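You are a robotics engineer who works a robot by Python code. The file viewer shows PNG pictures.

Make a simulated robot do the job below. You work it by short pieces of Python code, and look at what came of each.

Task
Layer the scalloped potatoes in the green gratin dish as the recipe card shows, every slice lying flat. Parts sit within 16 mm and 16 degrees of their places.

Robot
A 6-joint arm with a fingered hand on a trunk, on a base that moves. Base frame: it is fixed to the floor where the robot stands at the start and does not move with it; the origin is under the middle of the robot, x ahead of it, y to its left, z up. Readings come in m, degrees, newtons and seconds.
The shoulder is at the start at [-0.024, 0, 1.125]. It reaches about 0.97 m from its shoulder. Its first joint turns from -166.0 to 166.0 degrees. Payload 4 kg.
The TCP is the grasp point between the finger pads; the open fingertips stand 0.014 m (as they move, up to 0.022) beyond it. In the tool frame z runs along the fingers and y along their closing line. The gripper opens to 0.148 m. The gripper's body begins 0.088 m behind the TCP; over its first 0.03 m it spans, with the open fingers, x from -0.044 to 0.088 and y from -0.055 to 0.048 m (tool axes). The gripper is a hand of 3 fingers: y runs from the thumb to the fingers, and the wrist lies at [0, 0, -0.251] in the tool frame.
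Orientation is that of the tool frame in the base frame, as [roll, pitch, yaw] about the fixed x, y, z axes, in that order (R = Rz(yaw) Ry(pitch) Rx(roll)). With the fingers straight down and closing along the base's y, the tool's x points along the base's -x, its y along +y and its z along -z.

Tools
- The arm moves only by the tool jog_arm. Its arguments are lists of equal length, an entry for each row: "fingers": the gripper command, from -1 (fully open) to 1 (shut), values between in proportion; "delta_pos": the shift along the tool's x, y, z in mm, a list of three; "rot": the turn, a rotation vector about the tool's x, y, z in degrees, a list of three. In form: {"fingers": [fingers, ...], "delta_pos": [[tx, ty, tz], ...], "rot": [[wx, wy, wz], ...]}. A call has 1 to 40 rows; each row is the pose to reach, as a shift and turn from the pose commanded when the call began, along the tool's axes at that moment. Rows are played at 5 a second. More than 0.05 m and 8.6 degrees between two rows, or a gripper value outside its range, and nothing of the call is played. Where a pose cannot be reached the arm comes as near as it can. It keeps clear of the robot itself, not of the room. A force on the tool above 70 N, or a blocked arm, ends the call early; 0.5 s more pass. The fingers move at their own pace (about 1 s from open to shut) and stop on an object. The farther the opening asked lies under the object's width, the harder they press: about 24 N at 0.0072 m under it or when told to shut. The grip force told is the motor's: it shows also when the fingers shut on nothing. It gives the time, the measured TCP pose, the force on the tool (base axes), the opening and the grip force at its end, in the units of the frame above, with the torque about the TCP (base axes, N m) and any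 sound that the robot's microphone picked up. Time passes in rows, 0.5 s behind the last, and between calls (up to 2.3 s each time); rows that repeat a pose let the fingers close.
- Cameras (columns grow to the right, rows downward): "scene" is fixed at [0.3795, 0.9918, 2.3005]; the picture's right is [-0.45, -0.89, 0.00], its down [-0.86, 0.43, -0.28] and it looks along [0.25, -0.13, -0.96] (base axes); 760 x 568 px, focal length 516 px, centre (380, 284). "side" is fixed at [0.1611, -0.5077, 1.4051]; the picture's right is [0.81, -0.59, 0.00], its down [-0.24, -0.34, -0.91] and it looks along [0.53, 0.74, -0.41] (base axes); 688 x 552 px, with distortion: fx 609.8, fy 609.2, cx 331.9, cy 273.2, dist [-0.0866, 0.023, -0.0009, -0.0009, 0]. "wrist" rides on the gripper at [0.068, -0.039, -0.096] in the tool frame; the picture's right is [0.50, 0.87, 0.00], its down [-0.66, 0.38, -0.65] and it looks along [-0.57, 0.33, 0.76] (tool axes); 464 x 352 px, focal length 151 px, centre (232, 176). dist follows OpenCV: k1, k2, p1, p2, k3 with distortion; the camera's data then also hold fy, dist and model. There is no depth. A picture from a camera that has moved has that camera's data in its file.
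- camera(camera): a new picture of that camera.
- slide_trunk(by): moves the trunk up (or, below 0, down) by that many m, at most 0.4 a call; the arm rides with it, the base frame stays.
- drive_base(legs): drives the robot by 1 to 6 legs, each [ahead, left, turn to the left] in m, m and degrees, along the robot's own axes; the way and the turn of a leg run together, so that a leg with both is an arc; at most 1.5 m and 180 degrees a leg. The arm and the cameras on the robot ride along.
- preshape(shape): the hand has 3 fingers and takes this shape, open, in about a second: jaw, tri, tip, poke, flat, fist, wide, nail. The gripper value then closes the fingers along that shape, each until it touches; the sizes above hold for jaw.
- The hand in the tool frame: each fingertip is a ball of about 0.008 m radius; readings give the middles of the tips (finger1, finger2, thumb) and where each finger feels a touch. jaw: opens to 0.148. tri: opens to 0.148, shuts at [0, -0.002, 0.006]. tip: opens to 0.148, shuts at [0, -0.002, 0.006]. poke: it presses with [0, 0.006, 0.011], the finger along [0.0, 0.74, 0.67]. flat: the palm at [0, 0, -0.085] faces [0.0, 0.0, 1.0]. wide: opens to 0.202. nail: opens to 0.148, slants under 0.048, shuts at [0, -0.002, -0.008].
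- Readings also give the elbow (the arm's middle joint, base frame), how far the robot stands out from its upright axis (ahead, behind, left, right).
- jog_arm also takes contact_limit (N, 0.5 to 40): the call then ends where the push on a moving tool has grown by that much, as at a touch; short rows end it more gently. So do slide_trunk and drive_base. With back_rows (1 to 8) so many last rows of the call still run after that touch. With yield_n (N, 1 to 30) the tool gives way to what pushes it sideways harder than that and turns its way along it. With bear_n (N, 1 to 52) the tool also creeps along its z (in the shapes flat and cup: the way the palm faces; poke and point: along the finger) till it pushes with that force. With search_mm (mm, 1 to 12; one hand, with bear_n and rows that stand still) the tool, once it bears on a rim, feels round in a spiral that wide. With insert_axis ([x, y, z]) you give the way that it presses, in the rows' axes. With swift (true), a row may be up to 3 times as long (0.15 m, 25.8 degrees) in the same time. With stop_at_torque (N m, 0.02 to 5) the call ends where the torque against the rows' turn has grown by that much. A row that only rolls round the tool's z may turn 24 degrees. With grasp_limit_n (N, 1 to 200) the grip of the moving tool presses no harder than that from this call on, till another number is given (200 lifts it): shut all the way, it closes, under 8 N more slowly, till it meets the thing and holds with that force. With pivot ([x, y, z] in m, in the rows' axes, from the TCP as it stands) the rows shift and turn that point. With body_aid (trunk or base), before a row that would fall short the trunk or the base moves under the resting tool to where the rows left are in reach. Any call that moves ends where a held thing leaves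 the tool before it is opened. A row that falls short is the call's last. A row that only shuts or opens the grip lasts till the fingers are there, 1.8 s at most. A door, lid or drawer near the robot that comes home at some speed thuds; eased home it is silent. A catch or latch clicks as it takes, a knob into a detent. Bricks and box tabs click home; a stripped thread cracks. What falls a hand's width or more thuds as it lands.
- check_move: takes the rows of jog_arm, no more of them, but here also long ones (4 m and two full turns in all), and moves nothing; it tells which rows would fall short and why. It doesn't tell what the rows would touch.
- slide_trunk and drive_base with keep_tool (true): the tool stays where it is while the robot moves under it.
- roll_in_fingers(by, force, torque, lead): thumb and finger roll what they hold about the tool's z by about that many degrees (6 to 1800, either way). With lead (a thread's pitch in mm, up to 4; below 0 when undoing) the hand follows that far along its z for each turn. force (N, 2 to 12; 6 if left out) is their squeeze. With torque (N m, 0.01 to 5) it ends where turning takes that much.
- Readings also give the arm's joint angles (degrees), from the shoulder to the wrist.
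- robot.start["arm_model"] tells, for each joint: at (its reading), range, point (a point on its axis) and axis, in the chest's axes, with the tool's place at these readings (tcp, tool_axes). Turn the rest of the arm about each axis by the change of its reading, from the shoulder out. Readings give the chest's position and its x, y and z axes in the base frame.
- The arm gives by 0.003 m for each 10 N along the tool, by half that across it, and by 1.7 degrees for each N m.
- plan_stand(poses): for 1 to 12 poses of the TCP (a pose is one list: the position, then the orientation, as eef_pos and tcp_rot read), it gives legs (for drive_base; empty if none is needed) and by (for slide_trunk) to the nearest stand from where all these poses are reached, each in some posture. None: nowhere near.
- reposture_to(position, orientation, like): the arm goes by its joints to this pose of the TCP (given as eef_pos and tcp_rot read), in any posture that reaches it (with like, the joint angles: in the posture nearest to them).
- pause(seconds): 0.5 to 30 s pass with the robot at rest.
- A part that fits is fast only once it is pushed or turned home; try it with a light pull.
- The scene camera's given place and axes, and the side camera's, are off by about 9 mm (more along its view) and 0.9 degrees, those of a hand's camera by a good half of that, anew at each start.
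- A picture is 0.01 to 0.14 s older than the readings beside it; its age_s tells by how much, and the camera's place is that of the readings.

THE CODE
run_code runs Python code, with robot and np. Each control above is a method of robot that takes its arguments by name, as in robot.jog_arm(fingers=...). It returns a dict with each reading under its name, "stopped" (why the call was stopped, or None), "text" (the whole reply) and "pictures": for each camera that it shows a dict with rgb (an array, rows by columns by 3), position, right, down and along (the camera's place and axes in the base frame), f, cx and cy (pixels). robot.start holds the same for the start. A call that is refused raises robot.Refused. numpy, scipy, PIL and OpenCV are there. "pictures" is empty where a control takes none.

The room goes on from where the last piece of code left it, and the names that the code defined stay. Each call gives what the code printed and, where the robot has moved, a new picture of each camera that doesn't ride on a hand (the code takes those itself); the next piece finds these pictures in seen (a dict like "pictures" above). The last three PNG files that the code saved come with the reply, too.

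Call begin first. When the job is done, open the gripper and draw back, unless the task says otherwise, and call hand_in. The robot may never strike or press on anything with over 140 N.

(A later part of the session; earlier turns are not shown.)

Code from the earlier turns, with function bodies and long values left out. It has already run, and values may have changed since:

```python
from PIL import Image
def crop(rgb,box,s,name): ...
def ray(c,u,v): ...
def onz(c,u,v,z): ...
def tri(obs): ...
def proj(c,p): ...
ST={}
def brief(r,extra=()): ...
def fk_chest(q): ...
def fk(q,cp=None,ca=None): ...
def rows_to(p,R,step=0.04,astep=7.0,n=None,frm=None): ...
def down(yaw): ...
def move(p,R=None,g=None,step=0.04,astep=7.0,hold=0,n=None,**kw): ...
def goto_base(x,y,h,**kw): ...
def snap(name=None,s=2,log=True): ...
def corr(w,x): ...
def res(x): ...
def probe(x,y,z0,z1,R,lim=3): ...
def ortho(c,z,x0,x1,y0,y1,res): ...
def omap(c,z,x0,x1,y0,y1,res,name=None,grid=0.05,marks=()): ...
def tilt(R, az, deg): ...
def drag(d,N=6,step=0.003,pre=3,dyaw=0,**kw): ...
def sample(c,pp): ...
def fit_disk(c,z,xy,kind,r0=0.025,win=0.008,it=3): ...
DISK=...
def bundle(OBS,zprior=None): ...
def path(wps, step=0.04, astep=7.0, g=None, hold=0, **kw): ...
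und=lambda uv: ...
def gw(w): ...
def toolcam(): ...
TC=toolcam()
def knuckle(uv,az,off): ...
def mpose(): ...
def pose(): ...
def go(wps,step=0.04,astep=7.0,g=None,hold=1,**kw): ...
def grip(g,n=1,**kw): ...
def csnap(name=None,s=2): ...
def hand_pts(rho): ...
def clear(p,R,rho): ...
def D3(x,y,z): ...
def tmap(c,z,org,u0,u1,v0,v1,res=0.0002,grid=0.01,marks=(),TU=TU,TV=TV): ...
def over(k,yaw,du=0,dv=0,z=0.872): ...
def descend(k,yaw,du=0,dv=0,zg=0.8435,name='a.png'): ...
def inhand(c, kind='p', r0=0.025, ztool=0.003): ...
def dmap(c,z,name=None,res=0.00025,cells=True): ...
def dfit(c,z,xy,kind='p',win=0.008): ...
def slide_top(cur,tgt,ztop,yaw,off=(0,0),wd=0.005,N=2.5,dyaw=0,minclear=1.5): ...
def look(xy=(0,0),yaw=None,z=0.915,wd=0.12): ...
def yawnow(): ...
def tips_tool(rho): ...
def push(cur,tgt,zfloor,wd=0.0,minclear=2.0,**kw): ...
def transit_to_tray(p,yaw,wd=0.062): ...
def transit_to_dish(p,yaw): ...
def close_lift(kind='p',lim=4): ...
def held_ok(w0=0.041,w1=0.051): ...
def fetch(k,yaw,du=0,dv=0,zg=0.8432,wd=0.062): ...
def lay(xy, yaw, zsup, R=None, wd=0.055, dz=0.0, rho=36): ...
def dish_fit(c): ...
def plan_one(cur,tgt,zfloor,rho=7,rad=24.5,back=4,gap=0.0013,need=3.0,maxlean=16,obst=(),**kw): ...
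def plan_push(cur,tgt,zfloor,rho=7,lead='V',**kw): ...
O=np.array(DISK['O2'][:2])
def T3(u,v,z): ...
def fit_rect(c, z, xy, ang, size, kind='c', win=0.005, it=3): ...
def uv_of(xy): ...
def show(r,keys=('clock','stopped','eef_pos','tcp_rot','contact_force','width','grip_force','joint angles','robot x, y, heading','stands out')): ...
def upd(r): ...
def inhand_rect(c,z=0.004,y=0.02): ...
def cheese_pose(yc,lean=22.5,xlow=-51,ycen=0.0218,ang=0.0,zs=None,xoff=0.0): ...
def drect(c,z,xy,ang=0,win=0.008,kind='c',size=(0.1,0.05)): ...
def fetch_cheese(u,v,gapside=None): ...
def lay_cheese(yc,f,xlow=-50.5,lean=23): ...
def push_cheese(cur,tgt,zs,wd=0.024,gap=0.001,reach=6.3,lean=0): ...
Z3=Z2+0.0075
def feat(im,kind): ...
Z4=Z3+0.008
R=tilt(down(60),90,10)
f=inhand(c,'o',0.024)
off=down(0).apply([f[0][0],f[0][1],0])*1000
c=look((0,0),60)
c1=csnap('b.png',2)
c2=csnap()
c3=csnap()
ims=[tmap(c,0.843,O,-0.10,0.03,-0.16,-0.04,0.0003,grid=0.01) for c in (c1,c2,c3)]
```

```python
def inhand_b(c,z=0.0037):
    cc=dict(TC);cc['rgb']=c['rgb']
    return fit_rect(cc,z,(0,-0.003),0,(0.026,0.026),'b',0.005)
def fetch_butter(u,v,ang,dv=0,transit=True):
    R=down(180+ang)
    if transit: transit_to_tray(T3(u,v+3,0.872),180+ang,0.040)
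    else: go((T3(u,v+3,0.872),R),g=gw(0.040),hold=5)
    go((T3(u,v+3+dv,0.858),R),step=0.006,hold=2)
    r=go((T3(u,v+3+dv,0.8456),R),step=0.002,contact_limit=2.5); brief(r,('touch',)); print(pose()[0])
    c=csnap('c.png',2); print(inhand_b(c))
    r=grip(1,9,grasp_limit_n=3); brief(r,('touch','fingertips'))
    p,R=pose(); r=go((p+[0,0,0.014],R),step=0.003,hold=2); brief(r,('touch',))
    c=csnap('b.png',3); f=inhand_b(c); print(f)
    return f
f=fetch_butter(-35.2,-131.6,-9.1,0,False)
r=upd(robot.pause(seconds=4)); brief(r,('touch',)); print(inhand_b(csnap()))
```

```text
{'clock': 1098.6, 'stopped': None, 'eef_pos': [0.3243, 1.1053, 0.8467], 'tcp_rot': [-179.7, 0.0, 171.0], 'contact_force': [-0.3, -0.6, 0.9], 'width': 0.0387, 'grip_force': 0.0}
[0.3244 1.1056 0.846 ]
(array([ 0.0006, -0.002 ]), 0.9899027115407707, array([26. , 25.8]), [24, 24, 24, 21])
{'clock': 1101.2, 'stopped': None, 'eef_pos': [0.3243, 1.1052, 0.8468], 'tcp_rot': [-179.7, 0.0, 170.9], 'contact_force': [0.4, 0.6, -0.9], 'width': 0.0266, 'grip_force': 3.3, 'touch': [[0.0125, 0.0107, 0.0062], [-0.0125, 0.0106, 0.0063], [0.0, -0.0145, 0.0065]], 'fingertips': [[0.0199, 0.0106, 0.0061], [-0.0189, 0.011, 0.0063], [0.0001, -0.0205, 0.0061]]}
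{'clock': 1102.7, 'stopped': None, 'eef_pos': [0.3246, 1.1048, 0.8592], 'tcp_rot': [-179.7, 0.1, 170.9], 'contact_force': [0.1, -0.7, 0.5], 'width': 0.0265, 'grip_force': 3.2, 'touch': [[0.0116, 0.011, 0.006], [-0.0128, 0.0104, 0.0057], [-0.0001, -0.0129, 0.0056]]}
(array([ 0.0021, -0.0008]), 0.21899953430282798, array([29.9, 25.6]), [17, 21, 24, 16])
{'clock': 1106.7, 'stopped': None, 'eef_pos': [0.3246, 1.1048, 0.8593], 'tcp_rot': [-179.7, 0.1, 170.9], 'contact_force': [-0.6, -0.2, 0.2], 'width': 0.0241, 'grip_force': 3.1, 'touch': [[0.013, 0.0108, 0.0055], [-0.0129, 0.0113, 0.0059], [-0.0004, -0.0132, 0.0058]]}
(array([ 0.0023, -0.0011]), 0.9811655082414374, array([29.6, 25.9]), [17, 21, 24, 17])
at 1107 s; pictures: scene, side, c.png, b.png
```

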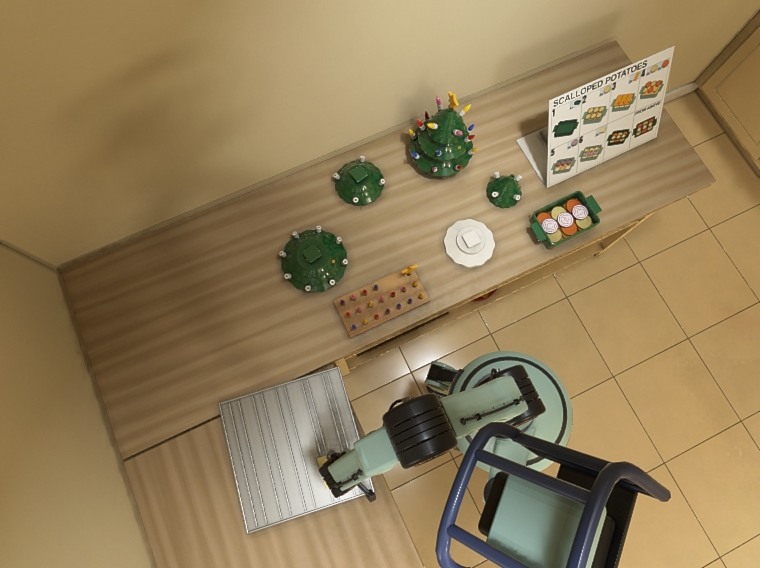

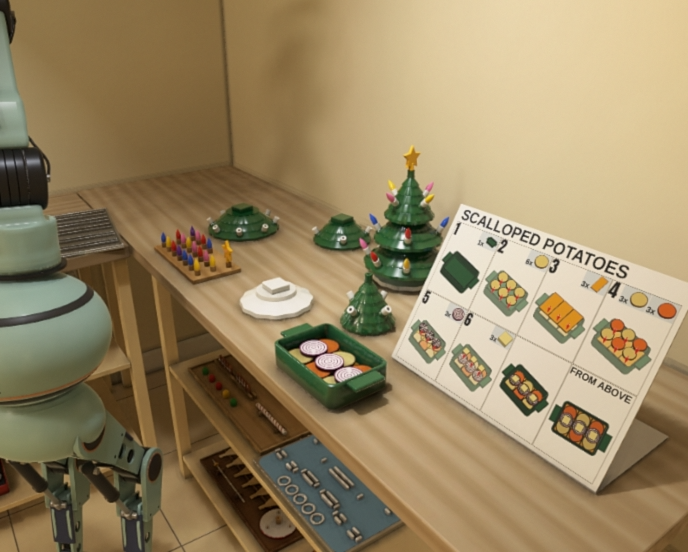

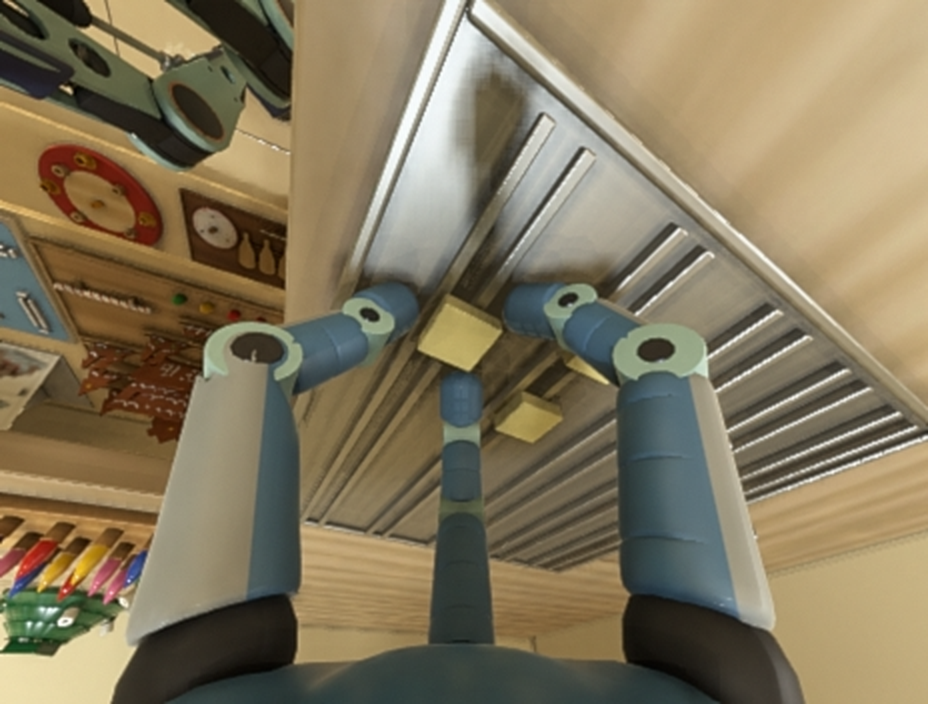

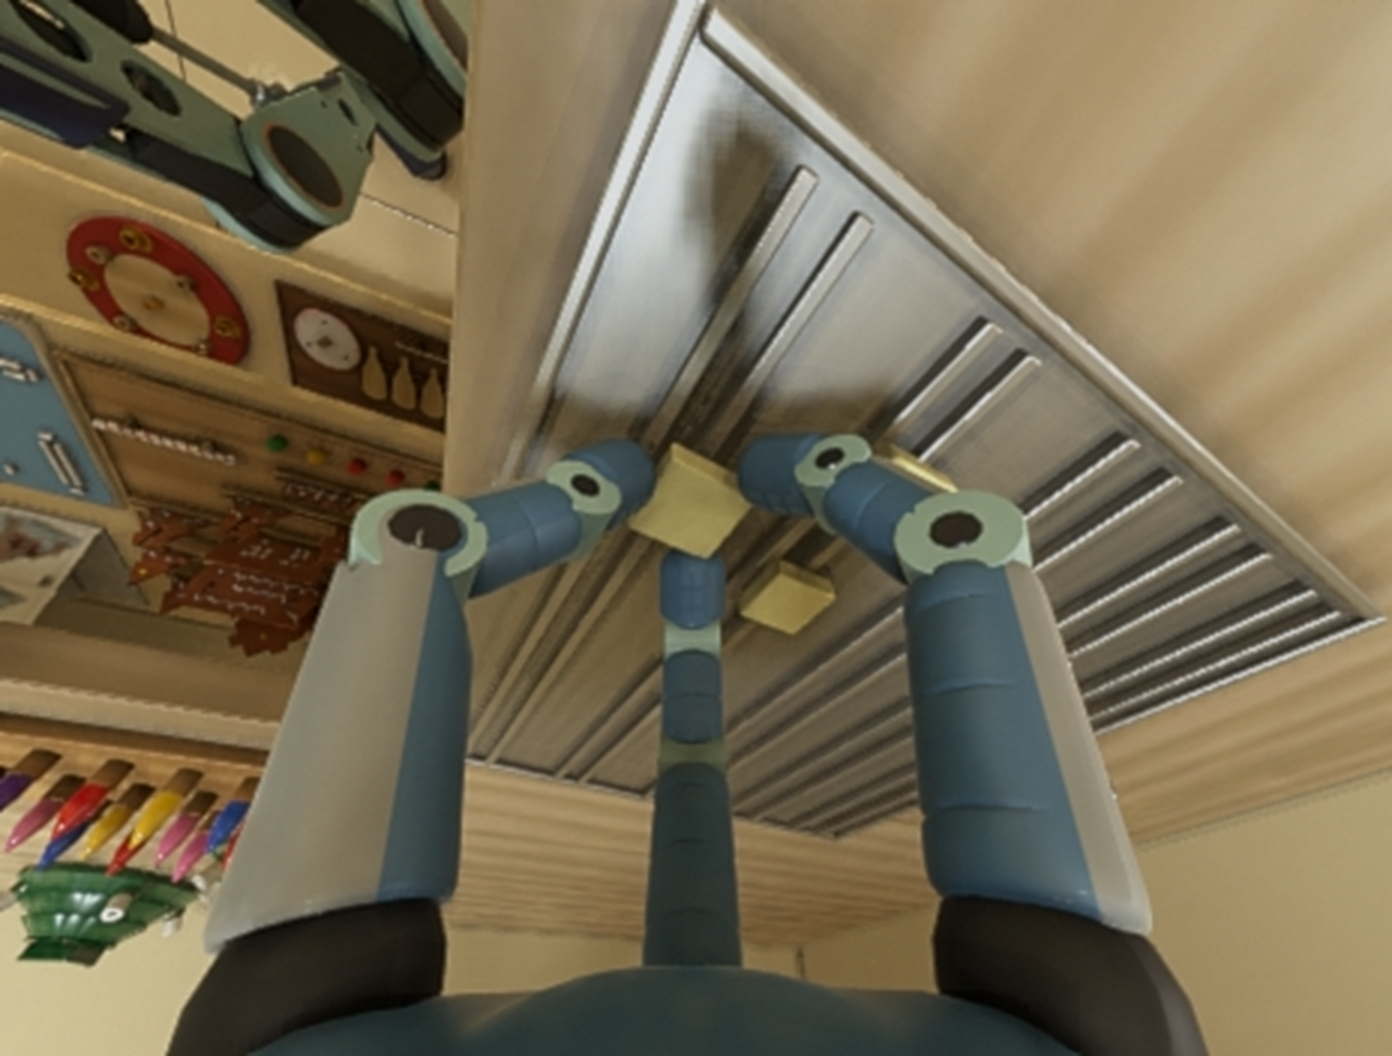

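```python
r=upd(robot.pause(seconds=4)); brief(r,('touch',))
def lay_butter(xy,yaw):
    transit_to_dish(D3(xy[0],xy[1],0.90),yaw); brief(ST,('touch','joint angles'))
    t=np.array(ST['touch'],float); yc=t[2,1]+0.013; xc=(t[0,0]+t[1,0])/2
    c=csnap('c.png',2); print(inhand_b(c),'centre by touch',xc,yc)
    R=down(yaw); b=D3(xy[0],xy[1],Z4+0.014+0.0004)-R.apply([xc,yc,0])
    cl=clear(b,R,26); print('clear',cl); assert cl>1.5
    go((b+[0,0,0.010],R),step=0.008,hold=2)
    r=go((b,R),step=0.0015,contact_limit=1.8); brief(r,('touch',))
    p,_=pose()
    r=grip(gw(0.036),6); brief(r,('touch',))
    go(([p[0],p[1],0.895],R),step=0.006,hold=1)
Z5=Z4+0.0085
lay_butter((0,-53),0)
c=look((0,-10),60); print(drect(c,Z5,(0,-53),0,0.006,'b',(0.026,0.026)),[dfit(c,Z4,(0,y),'o',0.005) for y in (52,0,-53)],dish_fit(c)); dmap(c,Z5,'a.png',cells=False);
```

```text
{'clock': 1110.7, 'stopped': None, 'eef_pos': [0.3246, 1.1048, 0.8593], 'tcp_rot': [-179.7, 0.1, 170.9], 'contact_force': [-0.6, 0.7, 0.0], 'width': 0.0246, 'grip_force': 3.1, 'touch': [[0.0132, 0.0114, 0.006], [-0.0129, 0.0112, 0.006], [0.0, -0.0132, 0.0062]]}
{'clock': 1121.1, 'stopped': None, 'eef_pos': [0.6644, 0.1492, 0.8984], 'tcp_rot': [-179.9, -0.2, 0.1], 'contact_force': [0.4, -0.4, 0.6], 'width': 0.0246, 'grip_force': 2.7, 'touch': [[0.0126, 0.0112, 0.0064], [-0.0135, 0.0111, 0.0054], [-0.0002, -0.0129, 0.0064]], 'joint angles': [102.0, 59.8, 0.0, 61.7, 9.0, 60.5, 29.1]}
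(array([0.0001, 0.0002]), 0.20423256015733057, array([25.4, 25.6]), [11, 24, 24, 22]) centre by touch -0.0004499999999999999 9.99999999999994e-05
clear 2.404608017020226
{'clock': 1124.0, 'stopped': None, 'eef_pos': [0.6662, 0.1477, 0.8689], 'tcp_rot': [179.7, 0.0, -0.4], 'contact_force': [0.5, -0.3, -0.3], 'width': 0.0246, 'grip_force': 3.5, 'touch': [[0.0128, 0.0108, 0.0056], [-0.0119, 0.0118, 0.0062], [0.0004, -0.0128, 0.0065]]}
{'clock': 1126.0, 'stopped': None, 'eef_pos': [0.6662, 0.1478, 0.8691], 'tcp_rot': [179.7, 0.0, -0.4], 'contact_force': [-0.5, 0.0, -0.4], 'width': 0.0344, 'grip_force': 0.0}
(array([  1.6, -52.9]), -0.3, array([25.3, 25.7]), [24, 24, 24, 24]) [(array([ 2.8, 51.7]), np.float64(22.9), 72), (array([-0.8, -0.9]), np.float64(23.0), 72), (array([  0.8, -53.4]), np.float64(23.0), 69)] [([1.0, 0.0], np.float64(0.6), np.float64(0.2), 40), ([-1.0, 0.0], np.float64(0.2), np.float64(0.3), 37), ([0.0, -1.0], np.float64(1.2), np.float64(1.8), 12)]
at 1131 s; pictures: scene, side, c.png, a.png
```

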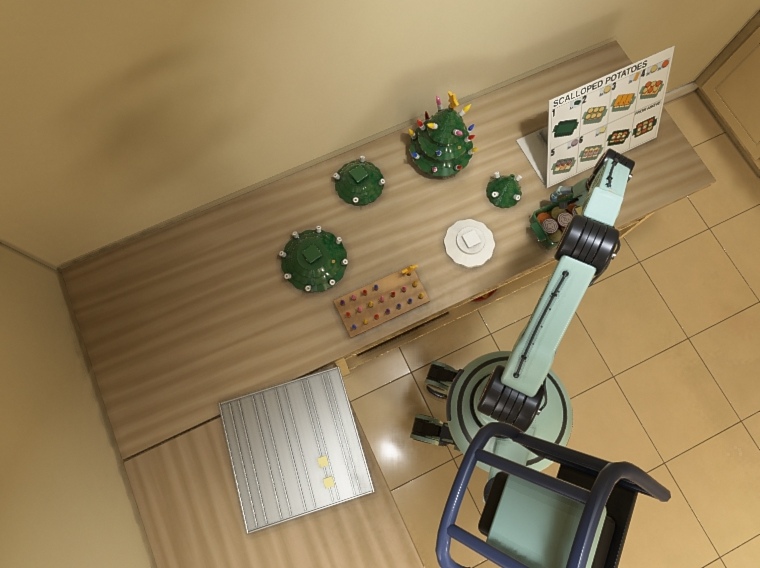

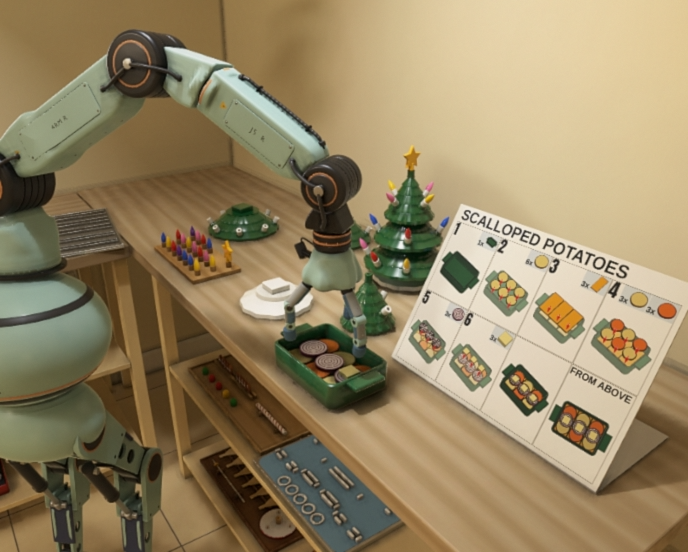

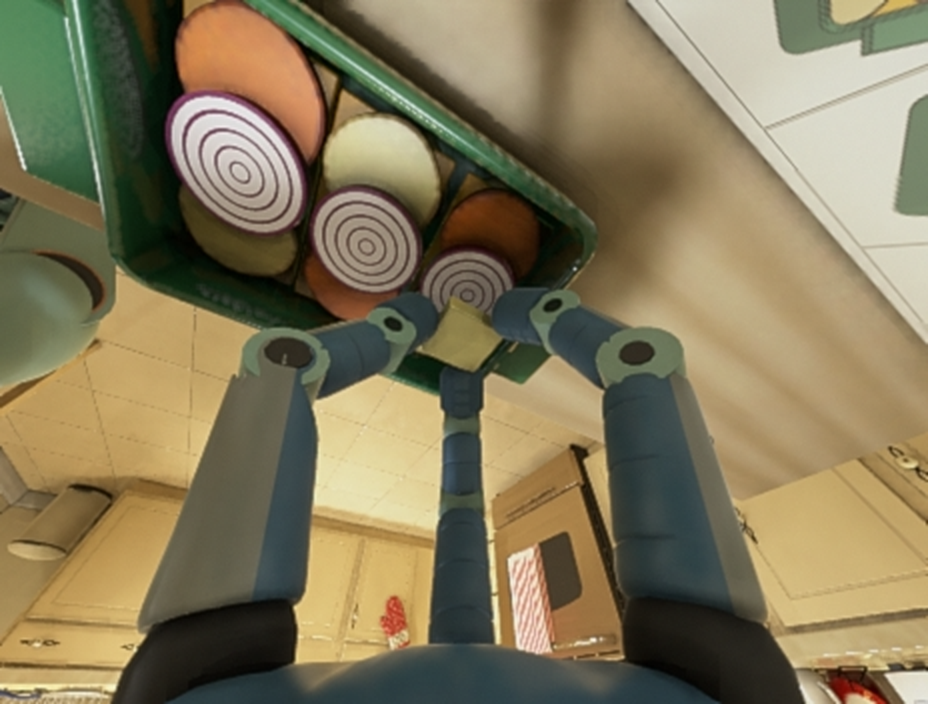

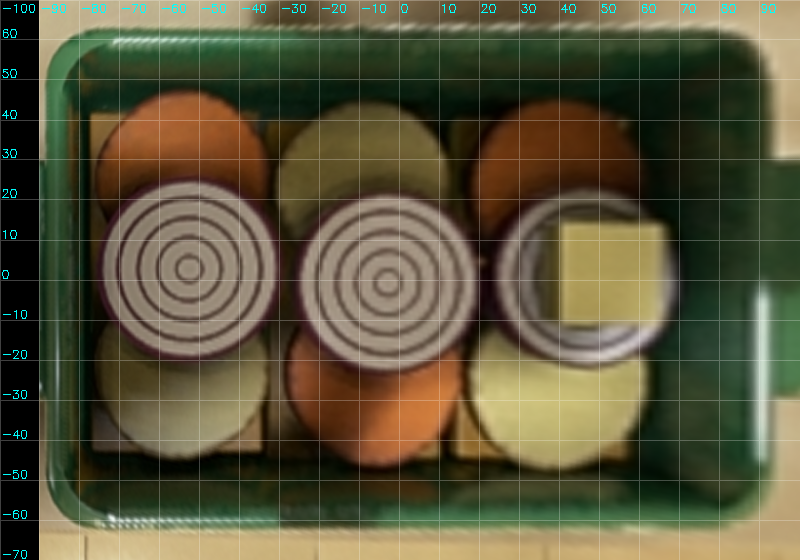

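```python
f=fetch_butter(-6.6,-71.4,-8.6,-1)
r=upd(robot.pause(seconds=3)); brief(r,('touch',))
assert held_ok(0.02,0.032)
lay_butter((1,51.5),180)
go([(D3(0,30,0.915),down(120)),(D3(0,5,0.915),down(60))])
c=look((0,5),60); print([drect(c,Z5,(0,y),0,0.006,'b',(0.026,0.026)) for y in (52,-53)],[dfit(c,Z4,(0,y),'o',0.005) for y in (52,0,-53)],dish_fit(c)); dmap(c,Z5,'a.png',cells=False);
```

```text
off target by [-1.228  -3.4571  2.3   ]
{'clock': 1141.4, 'stopped': None, 'eef_pos': [0.3624, 1.1614, 0.8448], 'tcp_rot': [179.6, 0.0, 171.0], 'contact_force': [0.3, -0.6, -0.4], 'width': 0.0387, 'grip_force': 0.0}
[0.363  1.1598 0.8453]
(array([-0.0016, -0.0029]), 0.24655301102439145, array([26.5, 26.3]), [24, 24, 24, 19])
{'clock': 1144.0, 'stopped': None, 'eef_pos': [0.3624, 1.1611, 0.8451], 'tcp_rot': [179.6, 0.0, 171.0], 'contact_force': [0.0, -0.4, 0.7], 'width': 0.0282, 'grip_force': 2.8, 'touch': [[0.0131, 0.008, 0.006], [-0.0132, 0.0102, 0.0051], [0.0001, -0.0173, 0.0079]], 'fingertips': [[0.0191, 0.0104, 0.0068], [-0.019, 0.0111, 0.0063], [0.0007, -0.0228, 0.0064]]}
{'clock': 1145.5, 'stopped': None, 'eef_pos': [0.3627, 1.1605, 0.8579], 'tcp_rot': [179.6, 0.0, 171.1], 'contact_force': [-0.2, -0.8, 0.1], 'width': 0.0279, 'grip_force': 3.1, 'touch': [[0.0131, 0.01, 0.0063], [-0.0133, 0.01, 0.0054], [-0.0002, -0.0161, 0.0063]]}
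(array([ 0.0006, -0.003 ]), -1.1374194457959024, array([30.6, 26. ]), [20, 22, 24, 23])
{'clock': 1148.5, 'stopped': None, 'eef_pos': [0.3628, 1.1605, 0.8579], 'tcp_rot': [179.8, 0.0, 171.0], 'contact_force': [-0.2, 0.0, -0.3], 'width': 0.0279, 'grip_force': 2.8, 'touch': [[0.0124, 0.0108, 0.0066], [-0.0128, 0.0102, 0.0061], [0.0001, -0.0163, 0.0056]]}
{'clock': 1157.9, 'stopped': None, 'eef_pos': [0.6638, 0.254, 0.9018], 'tcp_rot': [-179.9, 0.0, -179.9], 'contact_force': [-0.4, 0.3, -0.3], 'width': 0.0282, 'grip_force': 3.2, 'touch': [[0.013, 0.0104, 0.0063], [-0.0135, 0.0097, 0.0063], [0.0006, -0.0162, 0.0059]], 'joint angles': [96.3, 46.2, 0.0, 87.4, 10.3, 47.6, -147.8]}
(array([ 0.0001, -0.0025]), -0.7227017614044429, array([30.8, 26.3]), [20, 23, 24, 22]) centre by touch -0.0002500000000000002 -0.0031999999999999997
clear 0.8404532159297478
Traceback (most recent call last):
  File "code78", line 5, in <module>
    lay_butter((1,51.5),180)
    ~~~~~~~~~~^^^^^^^^^^^^^^
  File "code77", line 8, in lay_butter
    cl=clear(b,R,26); print('clear',cl); assert cl>1.5
                                                ^^^^^^
AssertionError
at 1158 s; pictures: scene, side, b.png, c.png
```

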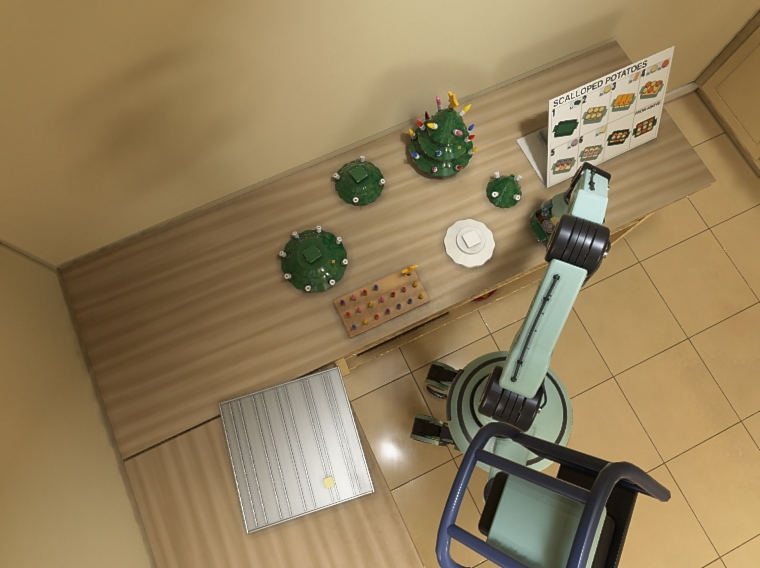

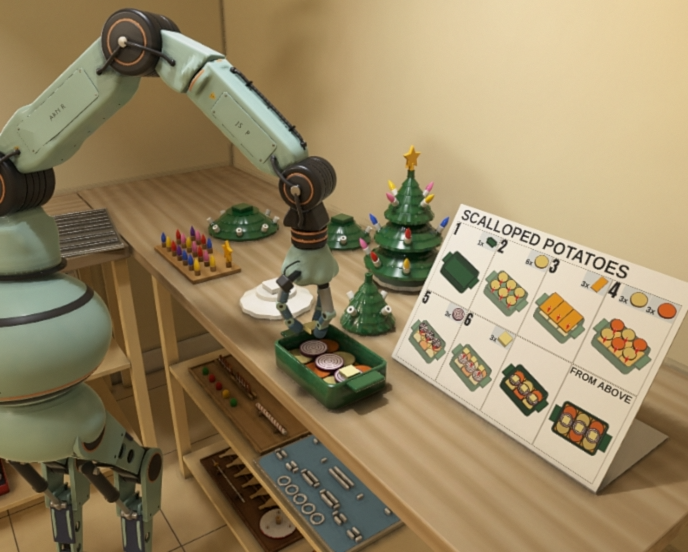

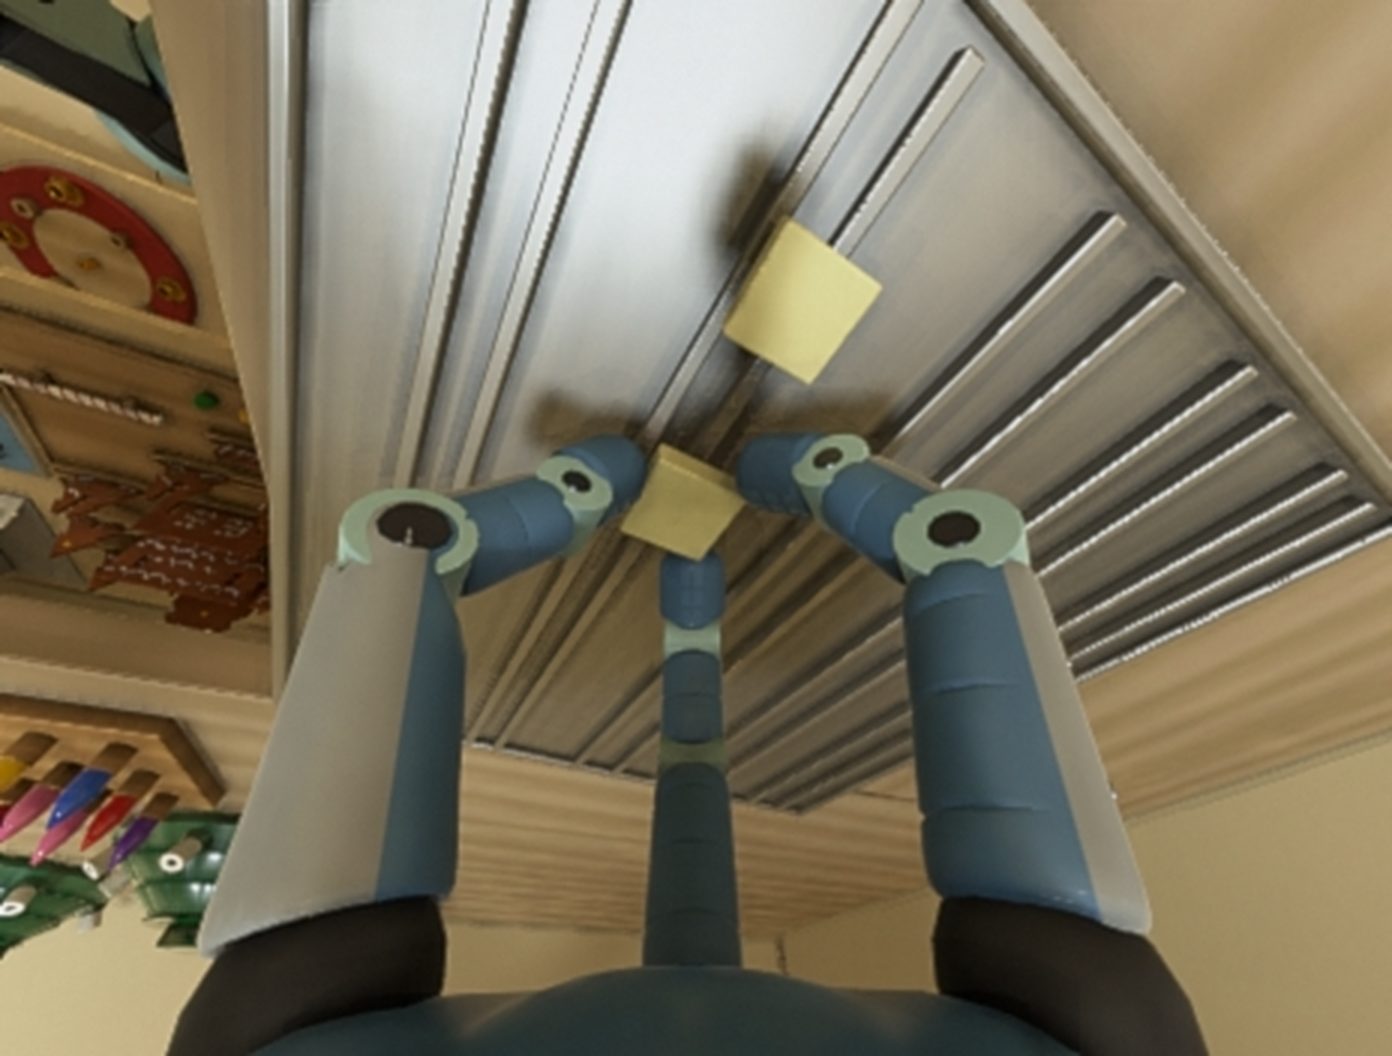

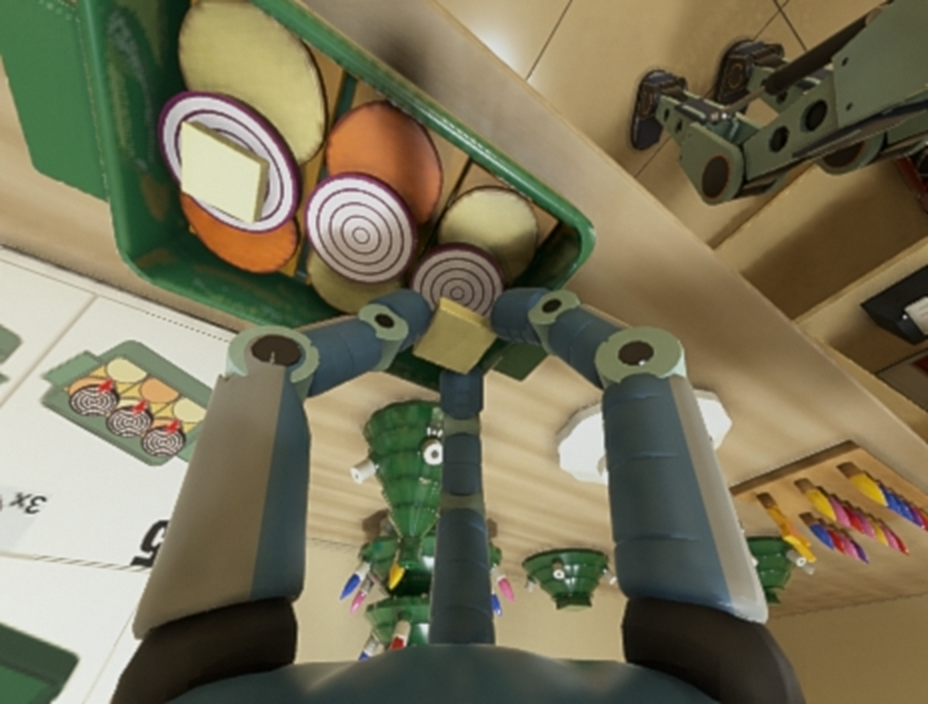

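```python
R=down(180); b=D3(1,49.8,Z4+0.014+0.0004)-R.apply([0,-0.003,0]); print(clear(b,R,26))
go((b+[0,0,0.010],R),step=0.008,hold=2)
r=go((b,R),step=0.0015,contact_limit=1.8); brief(r,('touch',))
p,_=pose()
r=grip(gw(0.036),6); brief(r,('touch',))
go(([p[0],p[1],0.895],R),step=0.006,hold=1)
go([(D3(0,30,0.915),down(120)),(D3(0,5,0.915),down(60))])
c=look((0,5),60); print([drect(c,Z5,(0,y),0,0.006,'b',(0.026,0.026)) for y in (52,-53)],[dfit(c,Z4,(0,y),'o',0.005) for y in (52,0,-53)],dish_fit(c)); dmap(c,Z5,'a.png',cells=False);
f=fetch_butter(-61.2,-72.9,-8.2,-0.5)
r=upd(robot.pause(seconds=3)); brief(r,('touch',))
```

```text
2.493149171830302
{'clock': 1160.8, 'stopped': None, 'eef_pos': [0.6663, 0.2544, 0.8687], 'tcp_rot': [-179.9, 0.0, -179.9], 'contact_force': [-0.6, 0.5, 0.5], 'width': 0.0282, 'grip_force': 3.4, 'touch': [[0.0133, 0.0103, 0.0055], [-0.013, 0.0095, 0.0055], [0.0006, -0.0161, 0.0057]]}
{'clock': 1162.8, 'stopped': None, 'eef_pos': [0.6662, 0.2543, 0.8682], 'tcp_rot': [-179.9, 0.0, -179.9], 'contact_force': [1.0, 0.3, 0.1], 'width': 0.0346, 'grip_force': 0.0}
[(array([-0. , 50.7]), 1.1, array([25.7, 25.6]), [24, 24, 24, 24]), (array([  0.6, -53.6]), -0.5, array([25.6, 26.5]), [24, 24, 24, 24])] [(array([ 2.1, 52.5]), np.float64(23.0), 72), (array([-1.6, -0.5]), np.float64(23.1), 72), (array([ -0.1, -53.2]), np.float64(23.2), 63)] [([1.0, 0.0], np.float64(0.2), np.float64(0.0), 40), ([-1.0, 0.0], np.float64(1.4), np.float64(-0.2), 31), ([0.0, -1.0], np.float64(0.8), np.float64(2.2), 12)]
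{'clock': 1181.4, 'stopped': None, 'eef_pos': [0.309, 1.1682, 0.8445], 'tcp_rot': [179.7, -0.1, 171.8], 'contact_force': [0.0, 1.3, -0.2], 'width': 0.0389, 'grip_force': 0.0}
[0.3092 1.1678 0.8452]
(array([ 0.0006, -0.0019]), 0.8808276173322532, array([26.2, 26. ]), [24, 24, 24, 19])
{'clock': 1184.0, 'stopped': None, 'eef_pos': [0.309, 1.168, 0.8445], 'tcp_rot': [179.8, -0.1, 171.8], 'contact_force': [-0.6, -1.4, -0.9], 'width': 0.028, 'grip_force': 3.0, 'touch': [[0.0133, 0.0114, 0.0065], [-0.013, 0.011, 0.0057], [-0.0007, -0.015, 0.0055]], 'fingertips': [[0.0189, 0.0108, 0.0066], [-0.0188, 0.0109, 0.0059], [-0.0004, -0.0213, 0.0064]]}
{'clock': 1185.5, 'stopped': None, 'eef_pos': [0.3081, 1.1663, 0.8584], 'tcp_rot': [179.7, -0.1, 171.8], 'contact_force': [-0.3, 0.0, -0.1], 'width': 0.029, 'grip_force': 3.4, 'touch': [[0.0145, 0.0108, 0.0057], [-0.0117, 0.0112, 0.0065], [-0.0001, -0.0137, 0.0061]]}
(array([ 0.0019, -0.0014]), 0.15977227662576335, array([30.4, 25.8]), [18, 21, 24, 23])
{'clock': 1188.5, 'stopped': None, 'eef_pos': [0.3082, 1.1663, 0.8583], 'tcp_rot': [179.8, -0.1, 171.8], 'contact_force': [0.2, 0.4, 0.2], 'width': 0.0291, 'grip_force': 3.0, 'touch': [[0.013, 0.0108, 0.0051], [-0.0129, 0.011, 0.0059], [-0.0004, -0.0136, 0.0064]]}
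at 1189 s; pictures: scene, side, a.png, c.png, b.png
```

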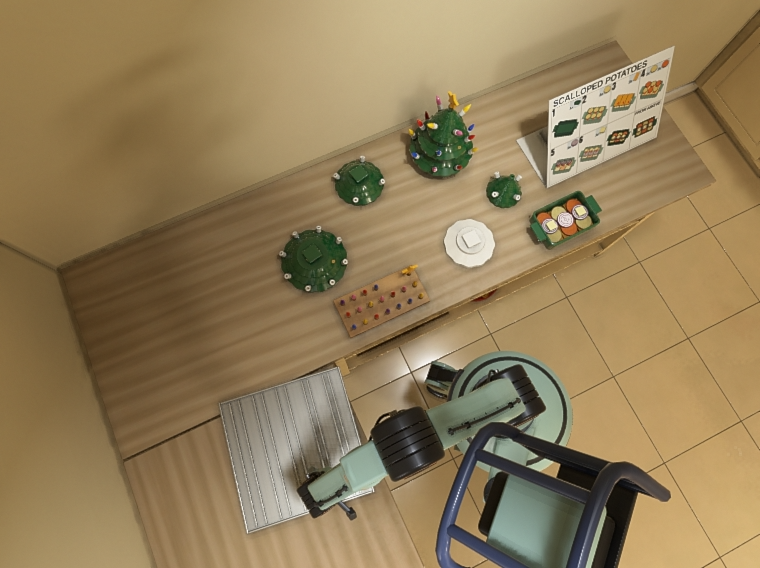

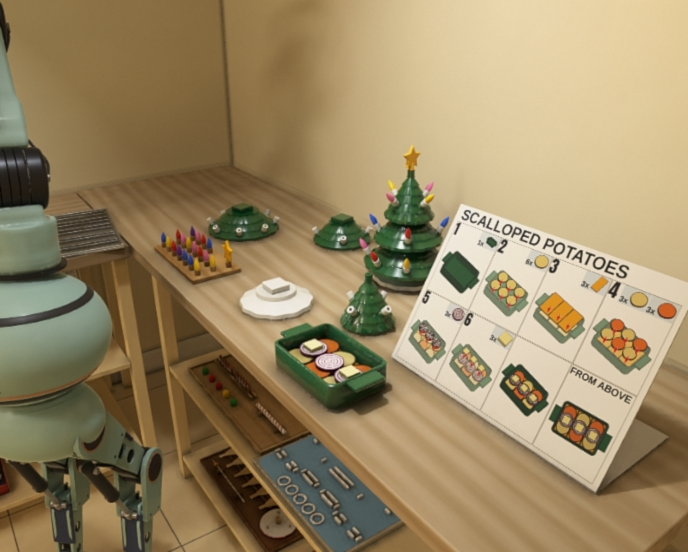

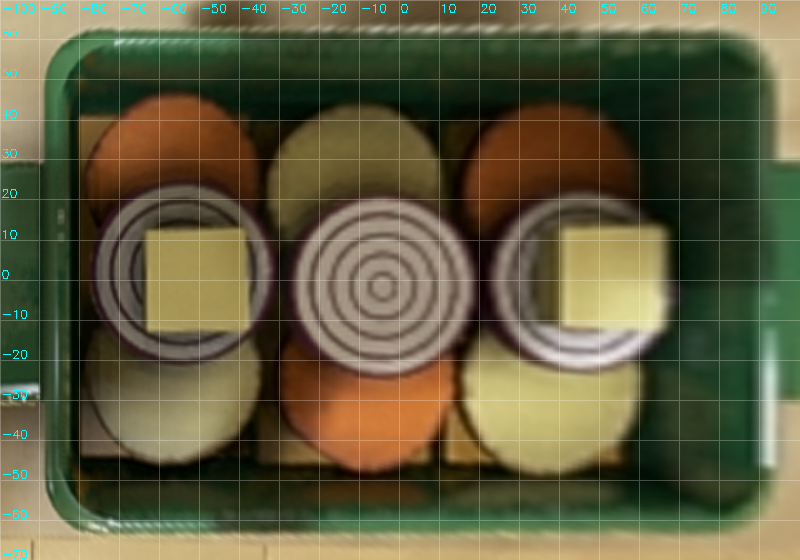

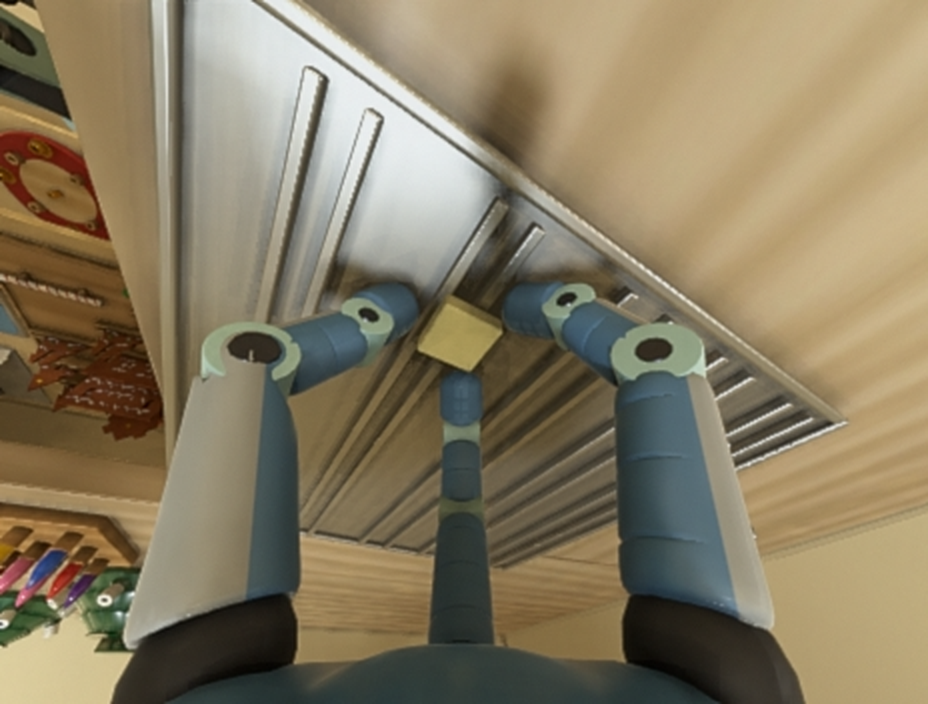

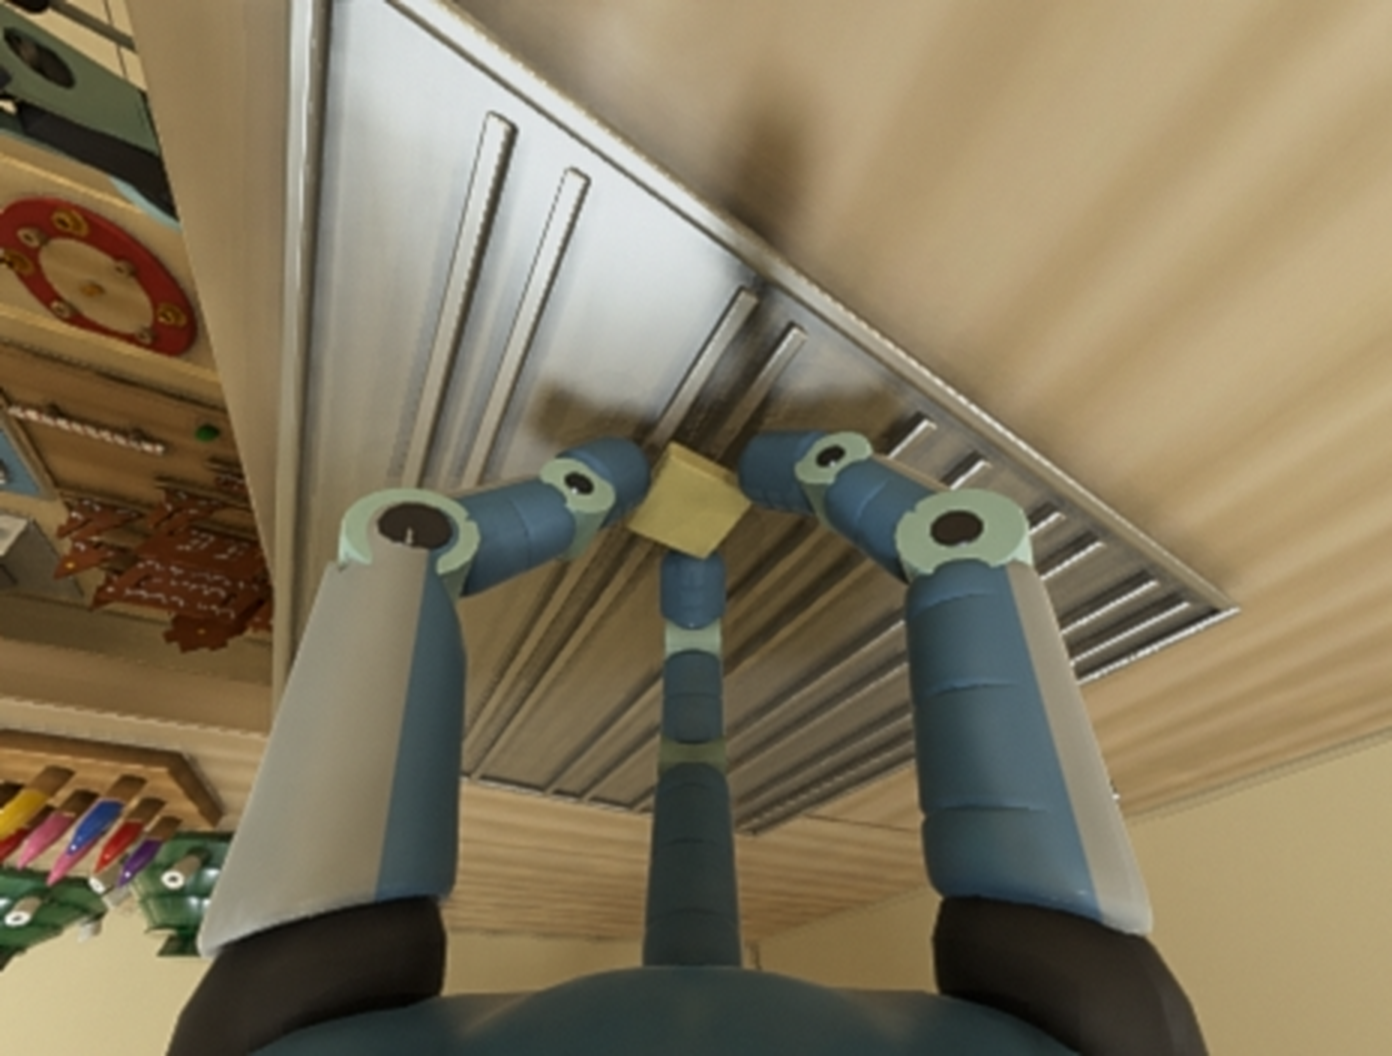

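```python
assert held_ok(0.02,0.032)
lay_butter((-0.7,-0.7),90)
def report(c):
    print('butter',[drect(c,Z5,(0,y),0,0.005,'b',(0.026,0.026)) for y in (51,0,-53)])
    print('onion',[dfit(c,Z4,(0,y),'o',0.005) for y in (52,0,-53)],dish_fit(c))
c=look((0,0),60); report(c); dmap(c,Z4,'a.png',cells=False)
Image.fromarray(c['rgb']).resize((928,704),Image.LANCZOS).save('b.png')
go((D3(0,0,0.925),down(150)),hold=3); c=csnap('c.png',2); report(c)
```

```text
{'clock': 1198.7, 'stopped': None, 'eef_pos': [0.6626, 0.2002, 0.8992], 'tcp_rot': [-180.0, -0.1, 89.8], 'contact_force': [-0.1, 0.0, -0.3], 'width': 0.0288, 'grip_force': 2.7, 'touch': [[0.0134, 0.0113, 0.0067], [-0.0127, 0.0117, 0.0064], [0.0003, -0.0136, 0.004]], 'joint angles': [99.6, 52.5, 0.0, 75.7, 9.5, 53.6, -59.3]}
(array([-0.0008, -0.0003]), 0.8099405275367807, array([25.8, 25.6]), [23, 24, 11, 23]) centre by touch 0.0003500000000000005 -0.0005999999999999998
clear 14.186238052554627
{'clock': 1201.6, 'stopped': None, 'eef_pos': [0.6654, 0.1994, 0.8678], 'tcp_rot': [-180.0, -0.1, 89.8], 'contact_force': [0.0, 0.1, -0.7], 'width': 0.0279, 'grip_force': 2.6, 'touch': [[0.0128, 0.0107, 0.0063], [-0.013, 0.0107, 0.0049], [-0.0001, -0.0139, 0.0059]]}
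{'clock': 1203.6, 'stopped': None, 'eef_pos': [0.6654, 0.1995, 0.868], 'tcp_rot': [-180.0, -0.1, 89.8], 'contact_force': [0.3, -0.4, 0.0], 'width': 0.0356, 'grip_force': 0.1}
butter [(array([ 0.6, 51.4]), 1.0, array([25.7, 25.6]), [24, 24, 24, 24]), (array([0.4, 1.7]), -0.3, array([25.6, 25.4]), [24, 24, 24, 24]), (array([  1.3, -51.7]), 0.3, array([25.6, 25.7]), [24, 24, 24, 24])]
onion [(array([ 2.8, 53.1]), np.float64(22.9), 72), (array([-0.9,  0.5]), np.float64(22.9), 69), (array([  0.8, -52. ]), np.float64(23.0), 63)] [([1.0, 0.0], np.float64(0.8), np.float64(0.0), 40), ([-1.0, 0.0], np.float64(0.4), np.float64(-0.1), 35), ([0.0, 1.0], np.float64(2.1), np.float64(-0.1), 6), ([0.0, -1.0], np.float64(-0.1), np.float64(-0.9), 12)]
butter [(array([ 0.5, 48.7]), 1.0, array([25.9, 25.7]), [24, 24, 24, 24]), (array([ 0.4, -1.2]), -0.0, array([25.8, 25.5]), [24, 24, 24, 24]), (array([  0. , -54.6]), -0.5, array([27.8, 25.7]), [24, 24, 15, 24])]
onion [(array([ 2.7, 50.5]), np.float64(23.0), 72), (array([-1. , -2.2]), np.float64(23.0), 68), (array([  0.7, -55.3]), np.float64(23.1), 72)] [([1.0, 0.0], np.float64(3.4), np.float64(-0.1), 40), ([0.0, 1.0], np.float64(0.9), np.float64(-0.4), 12), ([0.0, -1.0], np.float64(1.2), np.float64(-0.4), 12)]
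at 1211 s; pictures: scene, side, a.png, b.png, c.png
```

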